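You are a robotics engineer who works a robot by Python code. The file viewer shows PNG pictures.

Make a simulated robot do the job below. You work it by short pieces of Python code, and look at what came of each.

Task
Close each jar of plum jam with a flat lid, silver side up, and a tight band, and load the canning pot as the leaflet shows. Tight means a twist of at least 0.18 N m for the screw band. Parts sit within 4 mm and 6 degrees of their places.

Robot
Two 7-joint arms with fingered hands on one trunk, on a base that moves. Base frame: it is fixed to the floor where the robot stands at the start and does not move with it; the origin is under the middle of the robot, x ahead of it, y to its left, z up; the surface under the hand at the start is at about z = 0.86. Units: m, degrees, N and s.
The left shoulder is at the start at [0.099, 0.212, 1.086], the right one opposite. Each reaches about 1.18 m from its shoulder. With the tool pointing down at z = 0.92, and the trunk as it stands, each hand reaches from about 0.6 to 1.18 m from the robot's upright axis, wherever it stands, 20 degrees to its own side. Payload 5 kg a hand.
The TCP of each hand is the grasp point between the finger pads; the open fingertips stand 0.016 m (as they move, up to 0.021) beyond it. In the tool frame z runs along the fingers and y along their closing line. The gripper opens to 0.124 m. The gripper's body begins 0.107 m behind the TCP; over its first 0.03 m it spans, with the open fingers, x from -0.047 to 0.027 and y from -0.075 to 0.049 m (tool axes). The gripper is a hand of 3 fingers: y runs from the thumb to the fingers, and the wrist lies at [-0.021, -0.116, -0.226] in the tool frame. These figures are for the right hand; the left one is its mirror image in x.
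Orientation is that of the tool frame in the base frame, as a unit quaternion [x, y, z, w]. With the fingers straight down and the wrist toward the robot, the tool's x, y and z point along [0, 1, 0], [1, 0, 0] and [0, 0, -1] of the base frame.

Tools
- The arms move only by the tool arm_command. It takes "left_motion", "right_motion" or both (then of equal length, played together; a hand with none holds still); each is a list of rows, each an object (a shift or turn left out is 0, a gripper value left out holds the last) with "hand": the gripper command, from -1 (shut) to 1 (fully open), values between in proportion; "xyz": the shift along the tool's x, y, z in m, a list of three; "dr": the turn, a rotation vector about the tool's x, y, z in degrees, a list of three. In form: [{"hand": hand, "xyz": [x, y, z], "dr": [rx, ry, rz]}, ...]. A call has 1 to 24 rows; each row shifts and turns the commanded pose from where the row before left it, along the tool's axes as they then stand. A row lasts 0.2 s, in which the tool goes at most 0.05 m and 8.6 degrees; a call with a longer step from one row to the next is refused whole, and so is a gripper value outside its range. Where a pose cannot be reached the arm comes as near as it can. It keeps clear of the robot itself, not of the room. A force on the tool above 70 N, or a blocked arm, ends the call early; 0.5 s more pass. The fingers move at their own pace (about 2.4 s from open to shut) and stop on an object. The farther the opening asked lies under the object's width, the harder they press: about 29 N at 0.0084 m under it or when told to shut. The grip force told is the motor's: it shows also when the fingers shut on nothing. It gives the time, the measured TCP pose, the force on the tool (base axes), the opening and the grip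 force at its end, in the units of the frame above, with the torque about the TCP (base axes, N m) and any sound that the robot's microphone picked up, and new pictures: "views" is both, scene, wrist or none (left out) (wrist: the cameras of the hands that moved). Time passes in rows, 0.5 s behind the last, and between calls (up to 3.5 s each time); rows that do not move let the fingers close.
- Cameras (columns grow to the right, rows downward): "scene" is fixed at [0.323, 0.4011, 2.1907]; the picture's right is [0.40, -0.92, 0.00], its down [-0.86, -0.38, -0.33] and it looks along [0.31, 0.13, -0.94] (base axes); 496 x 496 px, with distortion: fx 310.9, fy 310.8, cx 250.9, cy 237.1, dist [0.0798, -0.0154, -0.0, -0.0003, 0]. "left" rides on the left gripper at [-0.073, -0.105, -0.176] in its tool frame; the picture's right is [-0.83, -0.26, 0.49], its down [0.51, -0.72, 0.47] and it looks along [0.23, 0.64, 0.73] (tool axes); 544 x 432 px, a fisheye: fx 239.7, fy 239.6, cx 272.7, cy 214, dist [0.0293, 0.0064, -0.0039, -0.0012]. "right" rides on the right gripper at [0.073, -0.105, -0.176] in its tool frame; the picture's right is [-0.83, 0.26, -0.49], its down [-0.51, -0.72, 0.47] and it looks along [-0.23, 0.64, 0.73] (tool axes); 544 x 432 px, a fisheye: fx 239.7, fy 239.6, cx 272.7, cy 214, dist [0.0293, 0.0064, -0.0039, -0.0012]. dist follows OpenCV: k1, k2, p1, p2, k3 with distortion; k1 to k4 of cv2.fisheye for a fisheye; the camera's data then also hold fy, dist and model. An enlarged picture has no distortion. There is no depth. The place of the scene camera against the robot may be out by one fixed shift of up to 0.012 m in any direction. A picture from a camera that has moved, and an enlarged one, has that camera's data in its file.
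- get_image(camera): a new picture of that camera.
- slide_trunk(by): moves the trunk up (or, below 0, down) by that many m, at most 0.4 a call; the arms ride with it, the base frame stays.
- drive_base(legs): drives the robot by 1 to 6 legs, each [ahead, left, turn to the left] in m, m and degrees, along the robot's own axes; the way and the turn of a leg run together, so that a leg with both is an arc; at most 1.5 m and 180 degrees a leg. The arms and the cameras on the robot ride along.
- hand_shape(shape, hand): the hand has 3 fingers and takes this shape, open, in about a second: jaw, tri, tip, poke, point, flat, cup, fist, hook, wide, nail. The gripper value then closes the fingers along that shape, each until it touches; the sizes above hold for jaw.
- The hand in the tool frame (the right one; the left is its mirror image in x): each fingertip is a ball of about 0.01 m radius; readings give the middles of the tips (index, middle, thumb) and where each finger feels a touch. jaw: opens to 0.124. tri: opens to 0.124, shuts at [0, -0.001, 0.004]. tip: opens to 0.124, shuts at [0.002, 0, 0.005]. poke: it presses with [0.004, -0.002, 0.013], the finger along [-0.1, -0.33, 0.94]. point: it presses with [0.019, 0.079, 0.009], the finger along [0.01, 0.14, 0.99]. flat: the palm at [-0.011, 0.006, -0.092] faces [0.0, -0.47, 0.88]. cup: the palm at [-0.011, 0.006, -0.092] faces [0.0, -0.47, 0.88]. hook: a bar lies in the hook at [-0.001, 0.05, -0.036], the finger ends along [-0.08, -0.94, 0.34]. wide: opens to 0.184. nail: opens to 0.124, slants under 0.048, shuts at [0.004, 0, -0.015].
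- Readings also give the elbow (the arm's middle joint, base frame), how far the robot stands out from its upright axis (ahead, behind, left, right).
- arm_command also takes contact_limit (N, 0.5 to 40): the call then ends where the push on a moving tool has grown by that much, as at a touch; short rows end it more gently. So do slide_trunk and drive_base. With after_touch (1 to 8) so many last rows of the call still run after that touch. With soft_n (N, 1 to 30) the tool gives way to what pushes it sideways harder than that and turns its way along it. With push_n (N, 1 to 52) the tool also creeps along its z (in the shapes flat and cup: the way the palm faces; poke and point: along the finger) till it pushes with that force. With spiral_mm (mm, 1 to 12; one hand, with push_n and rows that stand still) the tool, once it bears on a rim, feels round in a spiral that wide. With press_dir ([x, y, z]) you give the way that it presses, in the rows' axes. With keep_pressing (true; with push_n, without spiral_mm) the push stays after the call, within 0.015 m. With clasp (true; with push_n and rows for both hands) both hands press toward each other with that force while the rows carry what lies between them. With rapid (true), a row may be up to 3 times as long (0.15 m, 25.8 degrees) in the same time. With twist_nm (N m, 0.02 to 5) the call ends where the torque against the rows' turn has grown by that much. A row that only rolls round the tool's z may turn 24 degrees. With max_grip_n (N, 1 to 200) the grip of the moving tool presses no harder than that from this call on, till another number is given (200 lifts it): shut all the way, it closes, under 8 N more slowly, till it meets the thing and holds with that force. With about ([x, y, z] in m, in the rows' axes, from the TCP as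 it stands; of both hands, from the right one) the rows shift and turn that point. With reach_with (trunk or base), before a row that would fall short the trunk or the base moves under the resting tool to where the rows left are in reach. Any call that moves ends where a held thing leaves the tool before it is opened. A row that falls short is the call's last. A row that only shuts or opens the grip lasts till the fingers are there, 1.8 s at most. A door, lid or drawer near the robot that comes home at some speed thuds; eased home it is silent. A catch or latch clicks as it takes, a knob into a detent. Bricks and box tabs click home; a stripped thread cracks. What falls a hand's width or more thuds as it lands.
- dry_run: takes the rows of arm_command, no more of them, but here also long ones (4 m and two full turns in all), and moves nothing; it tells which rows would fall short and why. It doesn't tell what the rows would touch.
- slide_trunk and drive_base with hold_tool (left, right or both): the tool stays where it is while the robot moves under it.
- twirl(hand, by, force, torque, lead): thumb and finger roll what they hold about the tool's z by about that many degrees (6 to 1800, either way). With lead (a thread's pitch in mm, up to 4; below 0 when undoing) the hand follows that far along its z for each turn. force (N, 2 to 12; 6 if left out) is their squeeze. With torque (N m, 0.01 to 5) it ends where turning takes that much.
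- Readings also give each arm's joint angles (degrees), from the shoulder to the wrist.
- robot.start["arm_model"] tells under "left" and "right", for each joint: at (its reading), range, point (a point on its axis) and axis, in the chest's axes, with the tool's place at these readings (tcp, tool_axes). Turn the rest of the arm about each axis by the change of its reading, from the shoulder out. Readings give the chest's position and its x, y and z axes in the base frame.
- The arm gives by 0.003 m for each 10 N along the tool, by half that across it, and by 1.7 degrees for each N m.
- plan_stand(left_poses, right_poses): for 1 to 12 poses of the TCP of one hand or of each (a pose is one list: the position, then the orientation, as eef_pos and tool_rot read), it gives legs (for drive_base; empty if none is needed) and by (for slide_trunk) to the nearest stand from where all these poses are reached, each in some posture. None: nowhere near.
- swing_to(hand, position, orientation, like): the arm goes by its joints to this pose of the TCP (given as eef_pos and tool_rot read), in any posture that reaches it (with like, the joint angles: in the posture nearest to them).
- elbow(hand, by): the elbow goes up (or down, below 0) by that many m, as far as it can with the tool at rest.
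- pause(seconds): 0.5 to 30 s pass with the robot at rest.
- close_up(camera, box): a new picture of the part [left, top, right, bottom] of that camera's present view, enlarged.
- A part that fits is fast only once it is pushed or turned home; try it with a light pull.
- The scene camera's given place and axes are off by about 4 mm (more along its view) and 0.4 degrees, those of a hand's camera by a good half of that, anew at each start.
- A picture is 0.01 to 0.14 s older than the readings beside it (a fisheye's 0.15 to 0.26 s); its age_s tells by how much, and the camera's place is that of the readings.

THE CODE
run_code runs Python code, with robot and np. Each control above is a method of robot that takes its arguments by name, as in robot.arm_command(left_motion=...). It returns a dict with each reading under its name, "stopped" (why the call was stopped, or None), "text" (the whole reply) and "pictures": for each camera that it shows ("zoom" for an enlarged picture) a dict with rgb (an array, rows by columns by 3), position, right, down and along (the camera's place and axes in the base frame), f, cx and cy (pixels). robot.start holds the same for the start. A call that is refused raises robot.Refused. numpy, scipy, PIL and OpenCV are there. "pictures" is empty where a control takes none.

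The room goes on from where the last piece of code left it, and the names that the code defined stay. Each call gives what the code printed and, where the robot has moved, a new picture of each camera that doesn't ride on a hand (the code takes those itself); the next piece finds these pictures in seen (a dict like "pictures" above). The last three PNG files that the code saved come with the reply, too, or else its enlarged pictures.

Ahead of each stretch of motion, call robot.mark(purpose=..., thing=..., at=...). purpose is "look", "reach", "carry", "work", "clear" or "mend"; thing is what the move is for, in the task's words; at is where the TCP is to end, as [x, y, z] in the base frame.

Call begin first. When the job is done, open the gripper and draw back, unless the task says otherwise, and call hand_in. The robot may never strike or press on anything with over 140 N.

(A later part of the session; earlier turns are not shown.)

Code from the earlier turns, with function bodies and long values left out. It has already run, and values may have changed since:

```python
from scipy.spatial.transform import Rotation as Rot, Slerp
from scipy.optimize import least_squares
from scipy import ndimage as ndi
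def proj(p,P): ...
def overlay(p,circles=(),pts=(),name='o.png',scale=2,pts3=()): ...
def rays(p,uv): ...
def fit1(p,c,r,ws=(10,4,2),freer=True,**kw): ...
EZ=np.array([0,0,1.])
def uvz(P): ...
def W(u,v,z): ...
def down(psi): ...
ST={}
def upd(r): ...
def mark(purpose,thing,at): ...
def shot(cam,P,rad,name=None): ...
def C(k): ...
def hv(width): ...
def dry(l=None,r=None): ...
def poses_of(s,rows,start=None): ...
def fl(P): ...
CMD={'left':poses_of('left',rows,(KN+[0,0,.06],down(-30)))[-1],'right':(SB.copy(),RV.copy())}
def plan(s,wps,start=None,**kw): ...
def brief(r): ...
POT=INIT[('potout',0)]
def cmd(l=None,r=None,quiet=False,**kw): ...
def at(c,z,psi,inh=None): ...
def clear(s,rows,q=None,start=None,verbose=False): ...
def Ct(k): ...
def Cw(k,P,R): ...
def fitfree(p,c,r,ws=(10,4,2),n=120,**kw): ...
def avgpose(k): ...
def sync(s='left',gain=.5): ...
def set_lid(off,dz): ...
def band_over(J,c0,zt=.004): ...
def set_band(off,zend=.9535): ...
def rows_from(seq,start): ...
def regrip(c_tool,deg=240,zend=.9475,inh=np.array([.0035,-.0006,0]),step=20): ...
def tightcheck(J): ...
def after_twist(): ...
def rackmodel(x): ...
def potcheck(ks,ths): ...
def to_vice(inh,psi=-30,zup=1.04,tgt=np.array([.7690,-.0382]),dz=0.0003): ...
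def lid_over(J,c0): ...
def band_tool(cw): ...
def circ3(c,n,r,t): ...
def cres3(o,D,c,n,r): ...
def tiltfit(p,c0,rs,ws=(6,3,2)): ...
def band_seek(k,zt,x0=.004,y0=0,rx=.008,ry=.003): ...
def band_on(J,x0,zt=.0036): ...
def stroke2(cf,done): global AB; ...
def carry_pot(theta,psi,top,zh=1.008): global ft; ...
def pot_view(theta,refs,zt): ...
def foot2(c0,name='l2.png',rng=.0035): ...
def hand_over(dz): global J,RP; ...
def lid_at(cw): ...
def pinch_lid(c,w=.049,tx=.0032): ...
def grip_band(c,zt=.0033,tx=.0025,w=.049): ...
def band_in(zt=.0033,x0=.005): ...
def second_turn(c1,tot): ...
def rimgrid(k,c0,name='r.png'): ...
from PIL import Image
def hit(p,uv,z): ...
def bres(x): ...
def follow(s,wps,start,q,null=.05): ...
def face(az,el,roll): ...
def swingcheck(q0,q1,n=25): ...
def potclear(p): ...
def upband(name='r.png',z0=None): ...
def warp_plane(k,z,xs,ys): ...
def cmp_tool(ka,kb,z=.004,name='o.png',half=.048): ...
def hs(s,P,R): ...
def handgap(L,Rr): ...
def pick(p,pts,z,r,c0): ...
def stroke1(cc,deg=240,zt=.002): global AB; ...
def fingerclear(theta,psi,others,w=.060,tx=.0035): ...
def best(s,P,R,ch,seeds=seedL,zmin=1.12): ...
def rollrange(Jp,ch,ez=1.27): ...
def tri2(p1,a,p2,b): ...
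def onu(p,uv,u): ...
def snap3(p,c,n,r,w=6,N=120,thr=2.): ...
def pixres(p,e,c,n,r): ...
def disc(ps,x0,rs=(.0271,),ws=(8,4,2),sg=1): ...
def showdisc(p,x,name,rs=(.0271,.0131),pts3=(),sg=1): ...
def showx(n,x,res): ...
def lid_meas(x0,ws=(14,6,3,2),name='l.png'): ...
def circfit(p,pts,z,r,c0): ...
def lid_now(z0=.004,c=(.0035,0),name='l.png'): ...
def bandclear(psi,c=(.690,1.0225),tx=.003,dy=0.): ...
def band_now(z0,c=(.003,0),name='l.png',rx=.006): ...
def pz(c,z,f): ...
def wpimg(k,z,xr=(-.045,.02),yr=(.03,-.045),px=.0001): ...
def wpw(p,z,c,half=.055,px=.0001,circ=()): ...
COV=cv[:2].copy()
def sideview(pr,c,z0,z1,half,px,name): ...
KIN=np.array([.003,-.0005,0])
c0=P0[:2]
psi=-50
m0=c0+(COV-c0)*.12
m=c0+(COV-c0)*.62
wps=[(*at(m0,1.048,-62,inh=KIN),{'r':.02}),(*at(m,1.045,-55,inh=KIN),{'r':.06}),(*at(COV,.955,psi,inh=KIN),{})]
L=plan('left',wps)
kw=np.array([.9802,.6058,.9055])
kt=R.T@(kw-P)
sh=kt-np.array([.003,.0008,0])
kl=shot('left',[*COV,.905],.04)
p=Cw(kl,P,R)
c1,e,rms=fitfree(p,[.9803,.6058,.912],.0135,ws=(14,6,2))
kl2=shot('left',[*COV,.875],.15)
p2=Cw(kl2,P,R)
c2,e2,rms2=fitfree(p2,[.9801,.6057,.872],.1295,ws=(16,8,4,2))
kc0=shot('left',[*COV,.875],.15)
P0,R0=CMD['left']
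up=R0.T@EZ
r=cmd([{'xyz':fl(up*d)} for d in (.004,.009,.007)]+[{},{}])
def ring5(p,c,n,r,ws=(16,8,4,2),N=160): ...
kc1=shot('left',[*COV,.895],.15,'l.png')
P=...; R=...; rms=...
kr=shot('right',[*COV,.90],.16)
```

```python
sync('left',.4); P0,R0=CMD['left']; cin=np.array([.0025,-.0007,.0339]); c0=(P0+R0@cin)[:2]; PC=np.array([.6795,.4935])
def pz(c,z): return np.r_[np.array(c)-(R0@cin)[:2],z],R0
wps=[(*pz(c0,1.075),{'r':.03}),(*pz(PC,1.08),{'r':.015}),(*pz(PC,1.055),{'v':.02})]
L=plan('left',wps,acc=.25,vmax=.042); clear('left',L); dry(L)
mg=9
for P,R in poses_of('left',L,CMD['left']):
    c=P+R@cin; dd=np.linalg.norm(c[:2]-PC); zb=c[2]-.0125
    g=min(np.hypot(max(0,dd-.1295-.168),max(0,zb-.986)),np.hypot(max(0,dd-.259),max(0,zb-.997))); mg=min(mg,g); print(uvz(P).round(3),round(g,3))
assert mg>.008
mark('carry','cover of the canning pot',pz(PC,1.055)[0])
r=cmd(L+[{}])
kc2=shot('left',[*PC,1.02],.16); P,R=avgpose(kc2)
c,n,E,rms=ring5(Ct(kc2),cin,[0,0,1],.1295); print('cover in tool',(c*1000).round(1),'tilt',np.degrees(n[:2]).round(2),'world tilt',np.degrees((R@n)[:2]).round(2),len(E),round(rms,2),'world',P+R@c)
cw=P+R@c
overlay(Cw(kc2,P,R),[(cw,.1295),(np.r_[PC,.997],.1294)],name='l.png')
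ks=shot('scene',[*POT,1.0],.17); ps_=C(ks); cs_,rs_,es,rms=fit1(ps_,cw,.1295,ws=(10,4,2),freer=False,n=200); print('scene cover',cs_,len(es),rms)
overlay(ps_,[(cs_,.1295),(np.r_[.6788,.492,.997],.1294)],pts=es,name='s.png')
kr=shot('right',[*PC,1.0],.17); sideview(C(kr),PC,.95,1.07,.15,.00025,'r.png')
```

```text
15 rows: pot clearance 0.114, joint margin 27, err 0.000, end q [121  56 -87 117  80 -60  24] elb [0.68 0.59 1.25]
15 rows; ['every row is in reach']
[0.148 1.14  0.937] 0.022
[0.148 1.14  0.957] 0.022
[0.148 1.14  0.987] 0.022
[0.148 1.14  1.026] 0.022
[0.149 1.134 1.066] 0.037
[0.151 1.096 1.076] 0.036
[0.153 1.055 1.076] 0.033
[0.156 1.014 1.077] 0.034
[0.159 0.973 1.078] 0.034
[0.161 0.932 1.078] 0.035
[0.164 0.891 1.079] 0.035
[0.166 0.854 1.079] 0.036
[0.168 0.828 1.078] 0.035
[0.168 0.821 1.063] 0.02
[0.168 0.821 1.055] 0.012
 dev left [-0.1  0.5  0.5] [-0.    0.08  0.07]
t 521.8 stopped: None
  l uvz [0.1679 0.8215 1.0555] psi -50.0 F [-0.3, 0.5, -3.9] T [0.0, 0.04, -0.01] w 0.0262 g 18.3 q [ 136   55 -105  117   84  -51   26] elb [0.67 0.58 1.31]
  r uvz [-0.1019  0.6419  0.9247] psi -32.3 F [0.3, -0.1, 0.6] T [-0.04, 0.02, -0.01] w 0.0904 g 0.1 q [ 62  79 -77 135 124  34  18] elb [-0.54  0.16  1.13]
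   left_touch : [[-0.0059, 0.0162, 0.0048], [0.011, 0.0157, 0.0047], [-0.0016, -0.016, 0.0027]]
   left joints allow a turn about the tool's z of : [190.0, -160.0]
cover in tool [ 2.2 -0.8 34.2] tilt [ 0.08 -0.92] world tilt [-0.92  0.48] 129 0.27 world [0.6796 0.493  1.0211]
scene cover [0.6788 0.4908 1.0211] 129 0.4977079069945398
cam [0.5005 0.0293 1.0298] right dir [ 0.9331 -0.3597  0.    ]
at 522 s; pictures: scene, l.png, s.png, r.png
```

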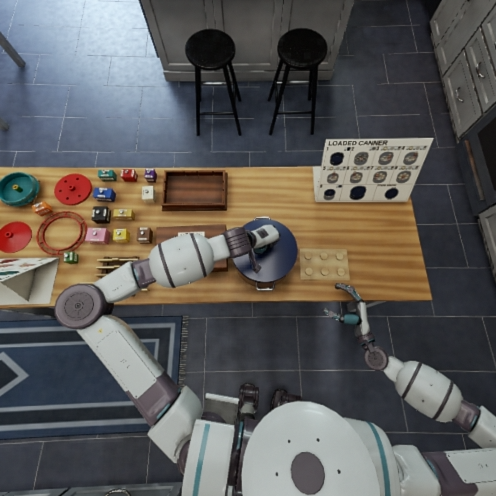

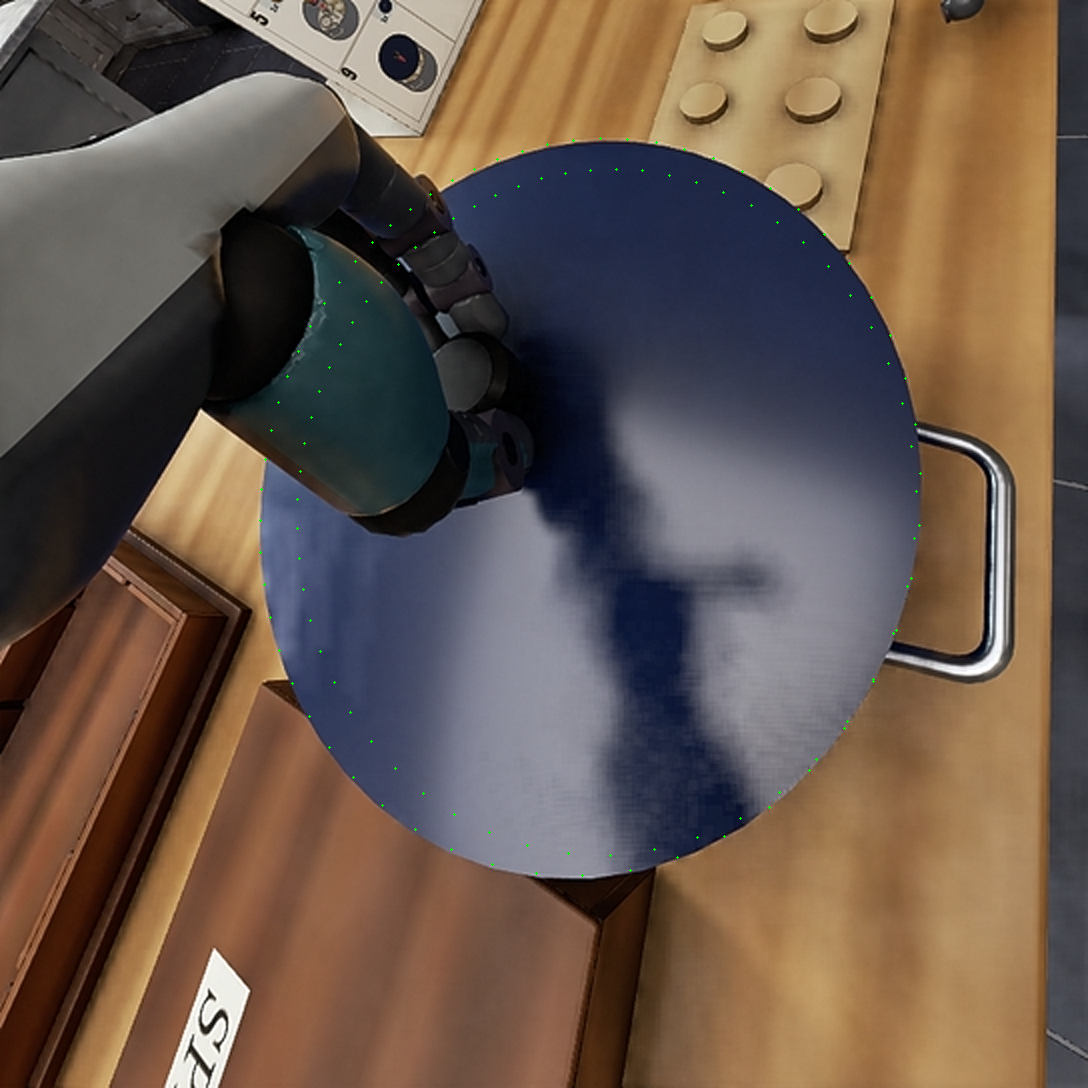

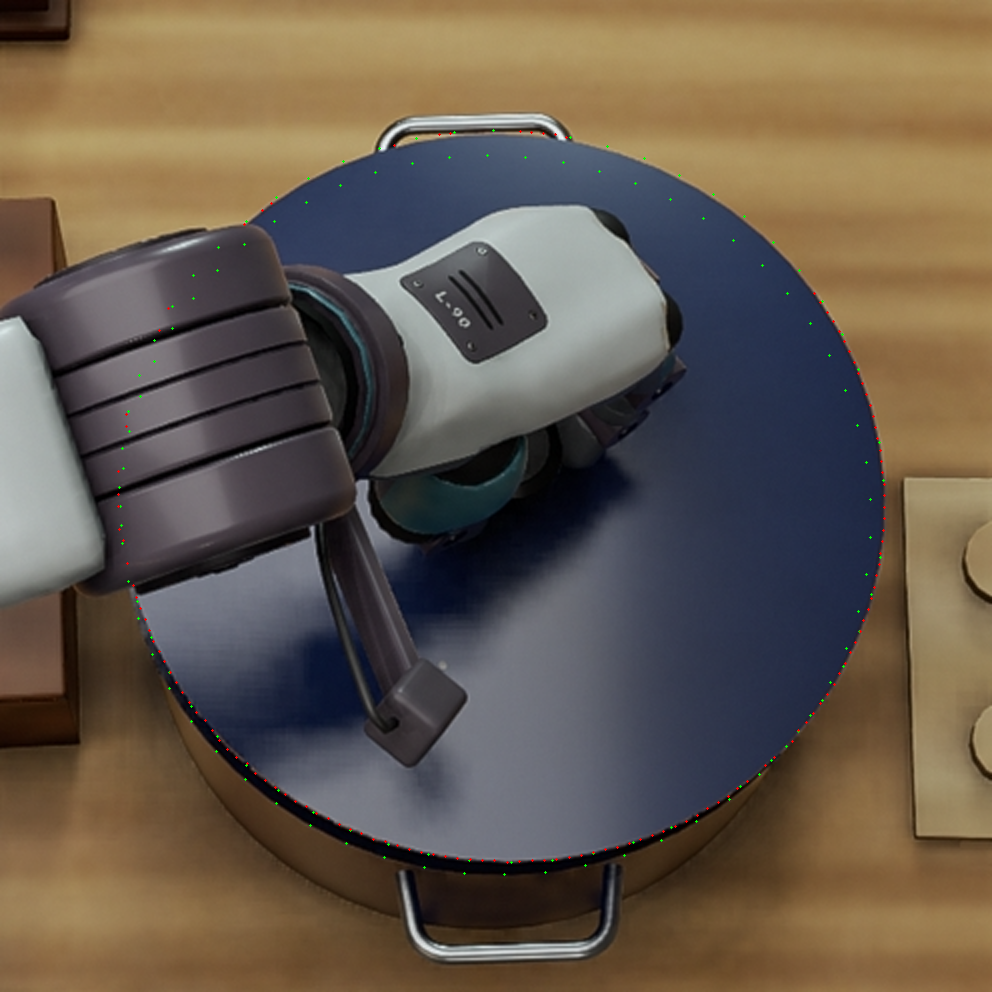

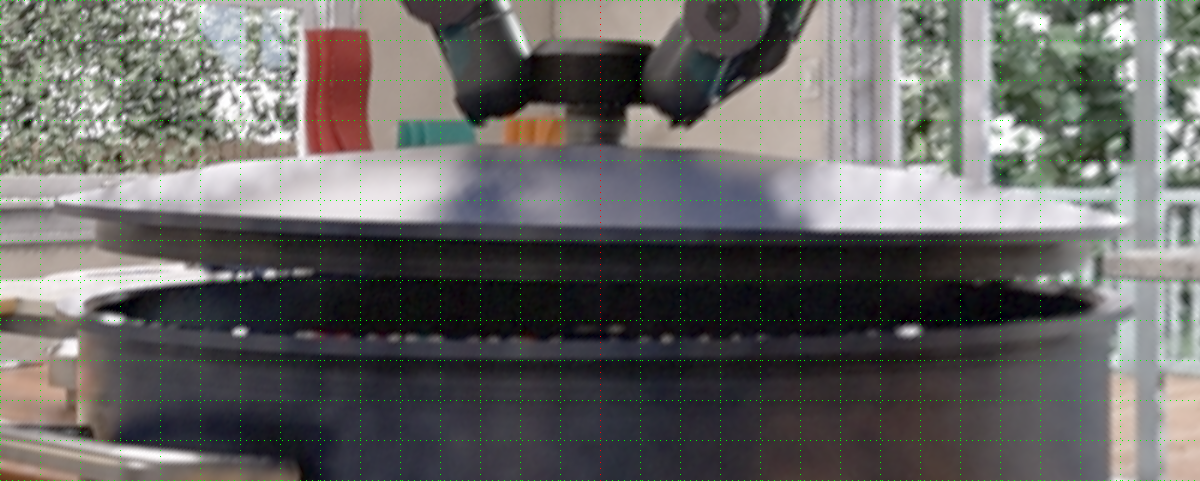

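```python
nw=R@n; ax=np.cross(nw,-EZ); Rl=Rot.from_rotvec(ax).as_matrix(); print(np.degrees(ax))
sync('left',.3); P0,R0=CMD['left']; cw0=P0+R0@c; R1=Rl@R0; off=np.array([.0006,.0007,0])
seq=[(cw0+off+[0,0,-dz]-R1@c,R1) for dz in (.003,.008,.012,.015,.018,.021,.0235)]
mark('carry','cover of the canning pot',seq[-2][0])
r=cmd(rows_from(seq,CMD['left']),contact_limit=3)
kc3=shot('left',[*PC,1.0],.16,'l.png'); P,R=avgpose(kc3)
c,n,E,rms=ring5(Ct(kc3),c,n,.1295); print('cover in tool',(c*1000).round(1),'world tilt',np.degrees((R@n)[:2]).round(2),len(E),round(rms,2),'world',P+R@c)
kr=shot('right',[*PC,1.0],.17); sideview(C(kr),PC,.95,1.07,.15,.00025,'r.png')
```

```text
[-0.4804 -0.9165  0.    ]
 dev left [-0.1  0.8 -0. ] [-0.07 -0.07  0.05]
t 524.1 stopped: stopped in row 7 (left hand): the force on the tool changed by as much as was asked; the commanded pose now lies on the row's line, as far along as the tool got
  l uvz [0.1688 0.8224 1.0334] psi -50.0 F [-0.2, -0.6, -2.1] T [0.0, 0.06, -0.03] w 0.0263 g 18.9 q [ 134   56 -106  118   80  -49   27] elb [0.68 0.58 1.3 ]
  r uvz [-0.1016  0.6418  0.9244] psi -32.3 F [0.5, 0.2, 0.0] T [0.01, 0.0, 0.01] w 0.0904 g 0.0 q [ 62  79 -77 135 124  34  18] elb [-0.54  0.16  1.13]
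   left_touch : [[-0.0065, 0.0162, 0.0046], [0.0114, 0.0154, 0.0037], [-0.0012, -0.0155, 0.0035]]
   left joints allow a turn about the tool's z of : [190.0, -140.0]
   stopped in row 7 (left hand) : the force on the tool changed by as much as was asked; the commanded pose now lies on the row's line, as far along as the tool got
cover in tool [ 2.5 -2.  33.7] world tilt [ 0.54 -0.6 ] 126 0.36 world [0.6795 0.4941 0.9993]
cam [0.5004 0.0294 1.0295] right dir [ 0.933 -0.36   0.   ]
at 524 s; pictures: scene, l.png, r.png
```

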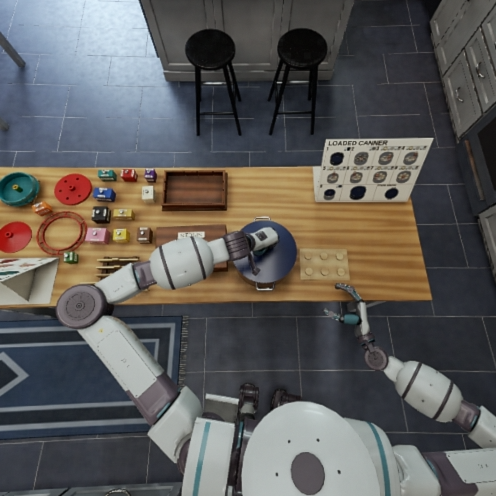

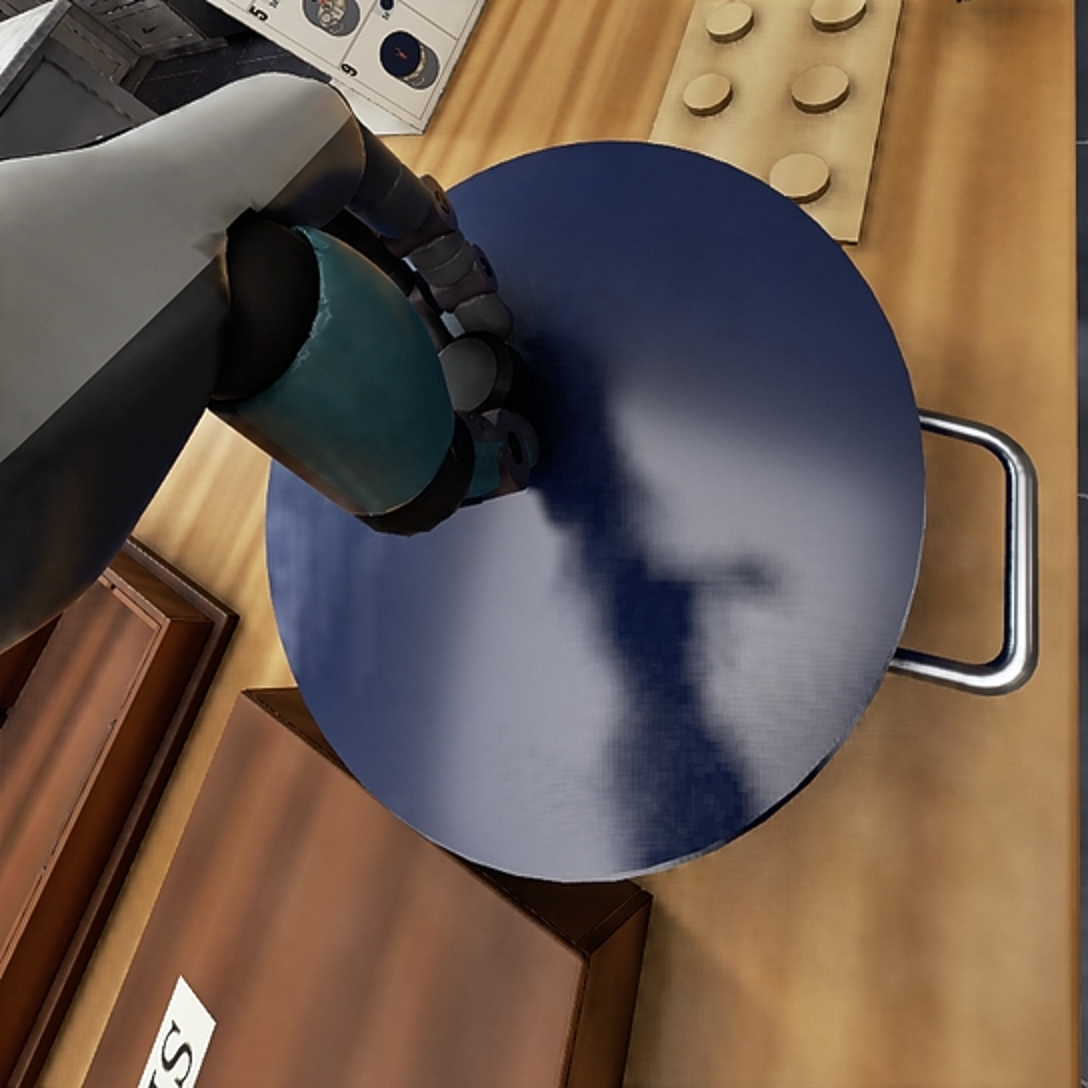

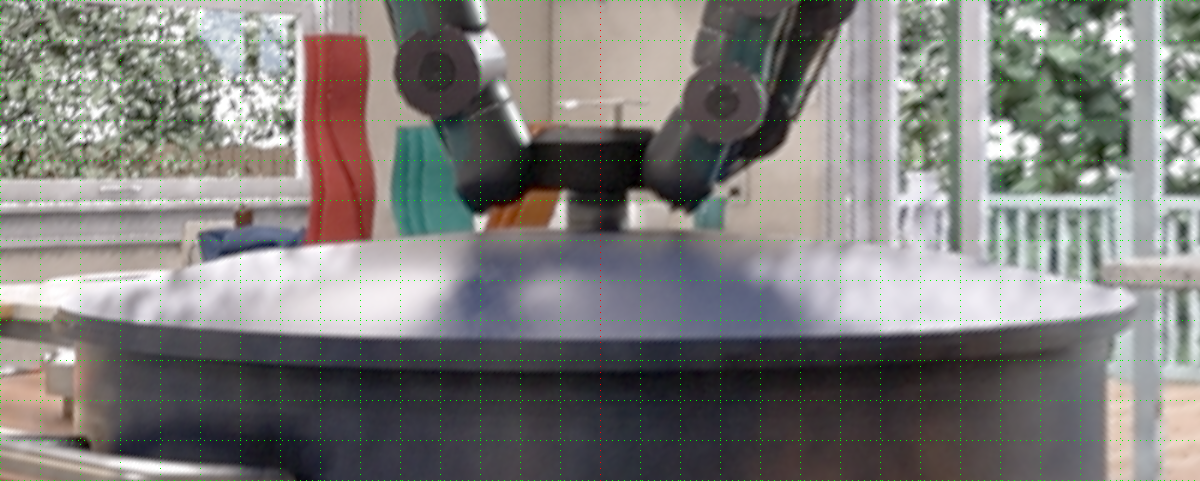

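```python
sync('left',.3); P0,R0=CMD['left']; Pe=W(.33,.74,1.15)
L=[{'hand':hv(.06)},{}]+plan('left',[(P0+[0,0,.07],R0,{'r':.035}),(Pe,down(-50),{'hand':hv(.09)})])
d=dry(L); clear('left',L)
for P,R in poses_of('left',L,CMD['left']): print(uvz(P).round(3))
assert 'every row is in reach' in d['text']
mark('clear','cover of the canning pot',Pe)
r=cmd(L)
ks=shot('scene',[*POT,1.0],.18); ps_=C(ks); cs_,rs_,es,rms=fit1(ps_,[.679,.492,.9995],.1295,ws=(10,4,2),freer=True,n=200); print('scene cover',cs_,rs_,len(es),rms)
kn,rk,ek,rmsk=fit1(ps_,[*cs_[:2],1.0395],.0135,ws=(8,4,2),freer=True); print('knob',kn,rk,len(ek))
overlay(ps_,[(np.r_[.6788,.492,.997],.1294),(kn,rk)],name='s.png')
kr=shot('right',[*PC,1.0],.17); sideview(C(kr),PC,.95,1.07,.15,.00025,'r.png')
kl=shot('left',[*PC,.98],.18,'l.png')
```

```text
9 rows; ['every row is in reach']
9 rows: pot clearance 0.200, joint margin 18, err 0.000, end q [133  78 -85 126  98 -67  10] elb [0.78 0.44 1.27]
[0.169 0.822 1.033]
[0.169 0.822 1.033]
[0.169 0.822 1.05 ]
[0.171 0.821 1.087]
[0.204 0.804 1.114]
[0.246 0.783 1.126]
[0.287 0.762 1.138]
[0.318 0.746 1.146]
[0.33 0.74 1.15]
 dev left [-2.8 -1.   1.1] [-0.36 -0.07 -0.03]
t 527.6 stopped: None
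  l uvz [0.3272 0.739  1.1511] psi -50.0 F [-0.1, -0.1, -0.4] T [0.03, 0.0, -0.01] w 0.0892 g 0.2 q [ 146   78 -100  127   99  -64   10] elb [0.79 0.43 1.29]
  r uvz [-0.1017  0.6418  0.9245] psi -32.3 F [0.0, 0.0, 0.7] T [-0.02, 0.02, -0.01] w 0.0904 g 0.0 q [ 62  79 -77 135 124  34  18] elb [-0.54  0.16  1.13]
   left joints allow a turn about the tool's z of : [190.0, -150.0]
scene cover [0.6798 0.4908 0.9995] 0.12946576996453235 180 0.2666505453245358
knob [0.6819 0.4915 1.0395] 0.015003097075950619 59
cam [0.5004 0.0293 1.0296] right dir [ 0.933  -0.3599  0.    ]
at 528 s; pictures: scene, s.png, r.png, l.png
```

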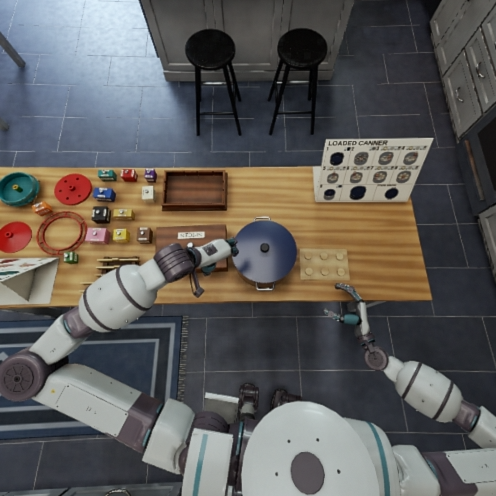

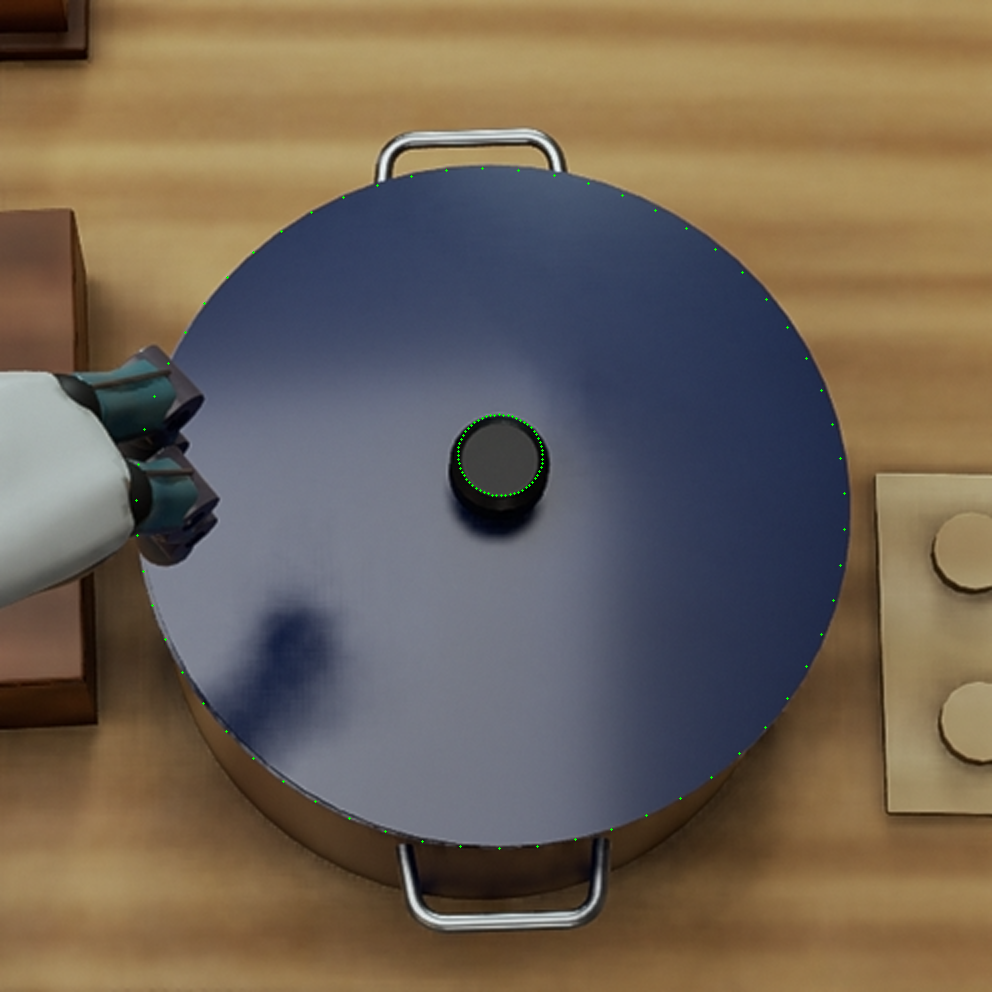

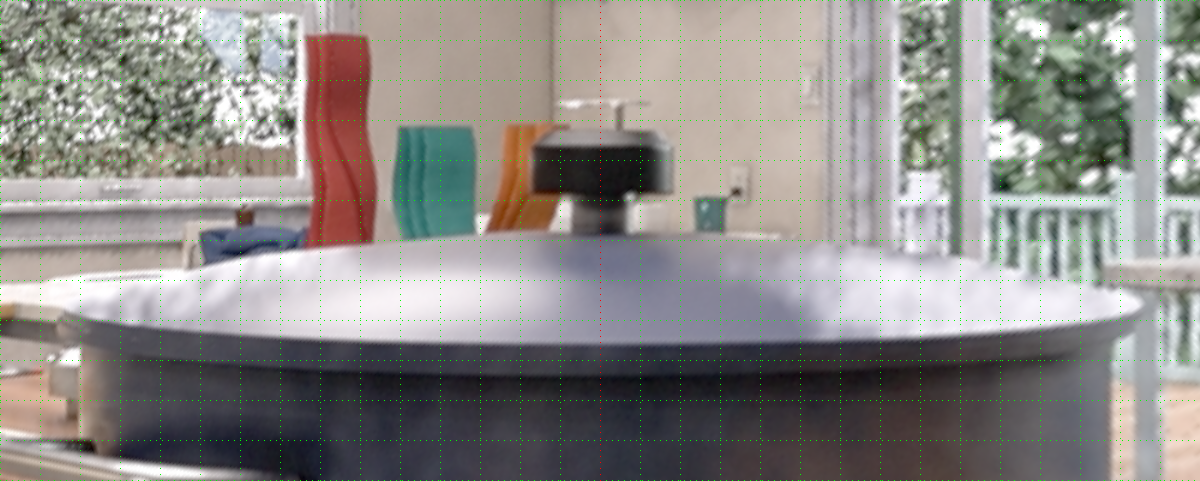

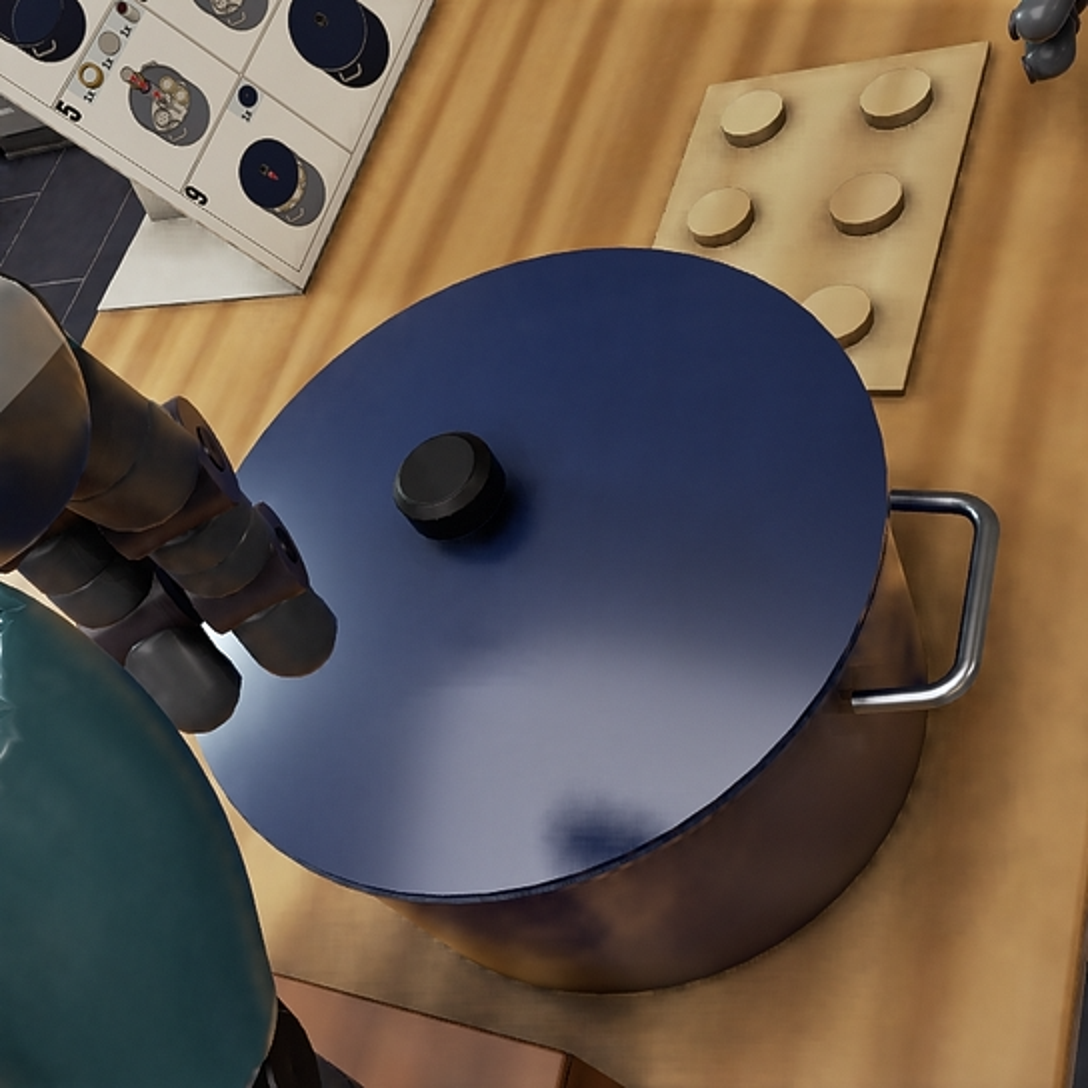

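```python
a=robot.start['pictures']['scene']['rgb']; b=robot.get_image(camera='scene')['pictures']['scene']['rgb']
Image.fromarray(np.vstack([a[125:320,:450],b[125:320,:450]])).resize((1350,1170),Image.LANCZOS).save('o.png')
z=robot.close_up(camera='scene',box=[312,130,440,210])['pictures']['zoom']['rgb']; Image.fromarray(z).save('s.png')
print(ST['left_gripper_width'],ST['right_gripper_width'])
```

```text
0.0892 0.0904
at 528 s; pictures: o.png, s.png
```

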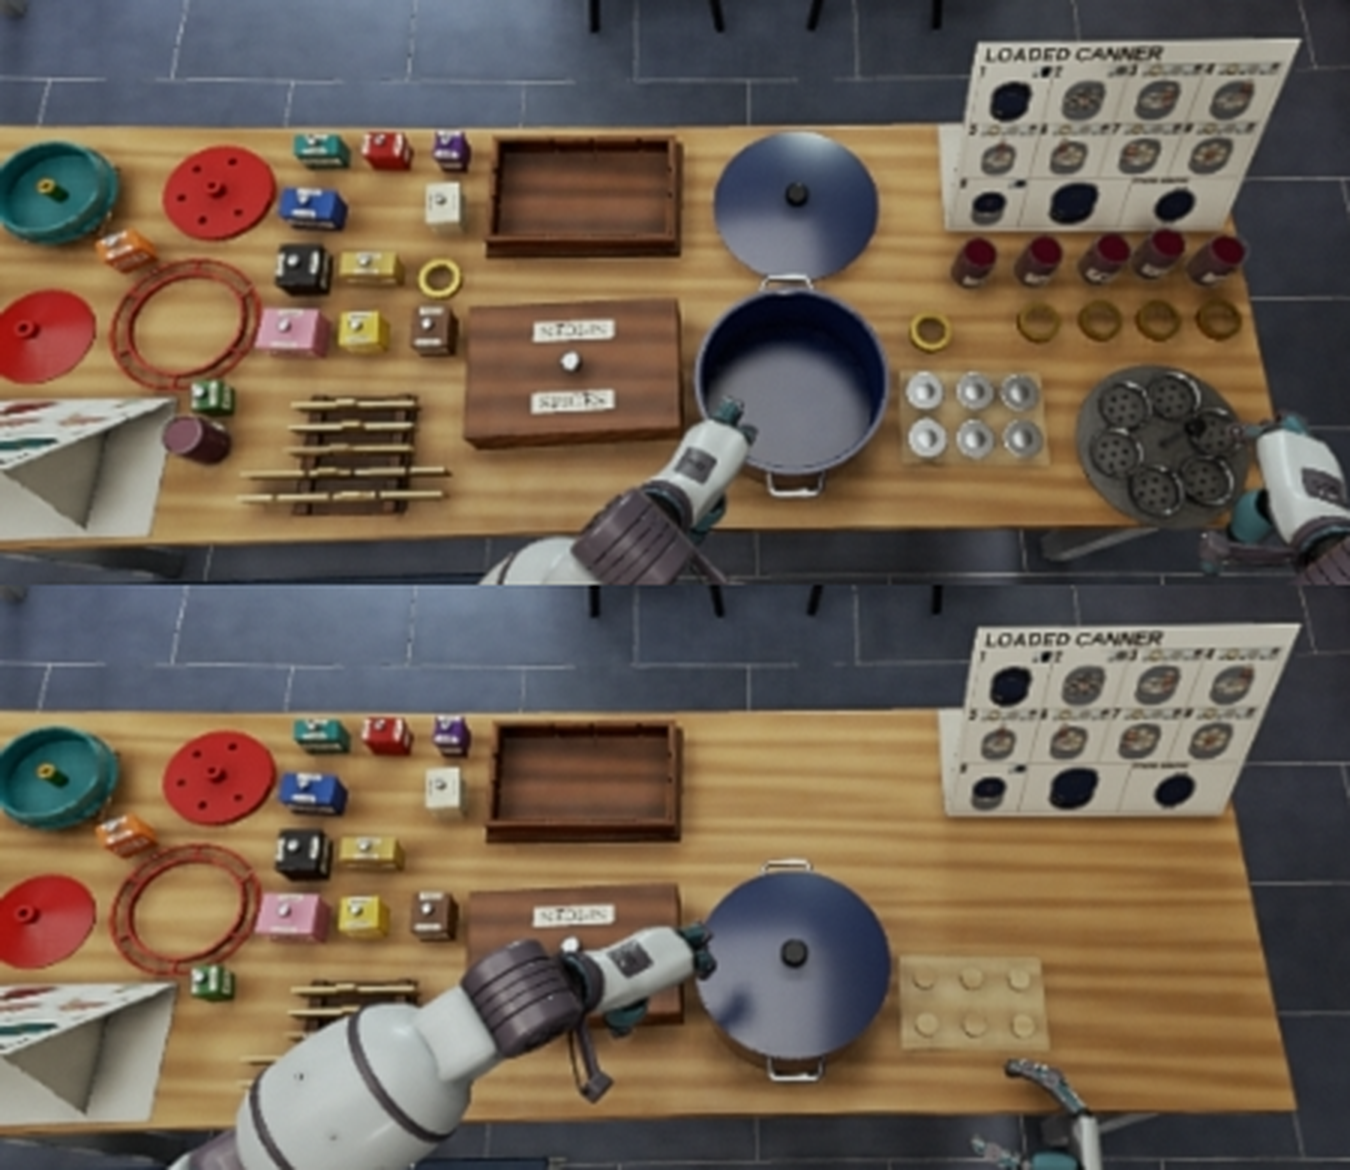

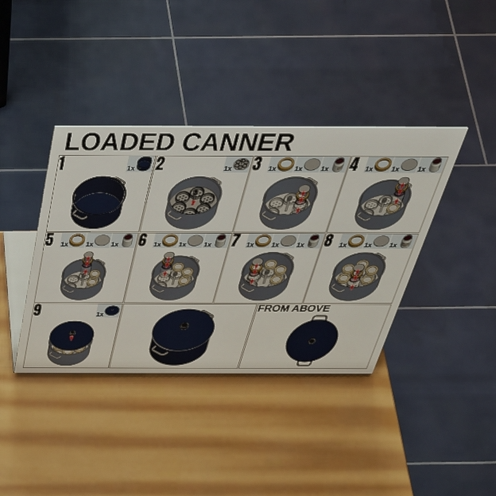

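Request:
hand_in()

```text
Handed in.
```

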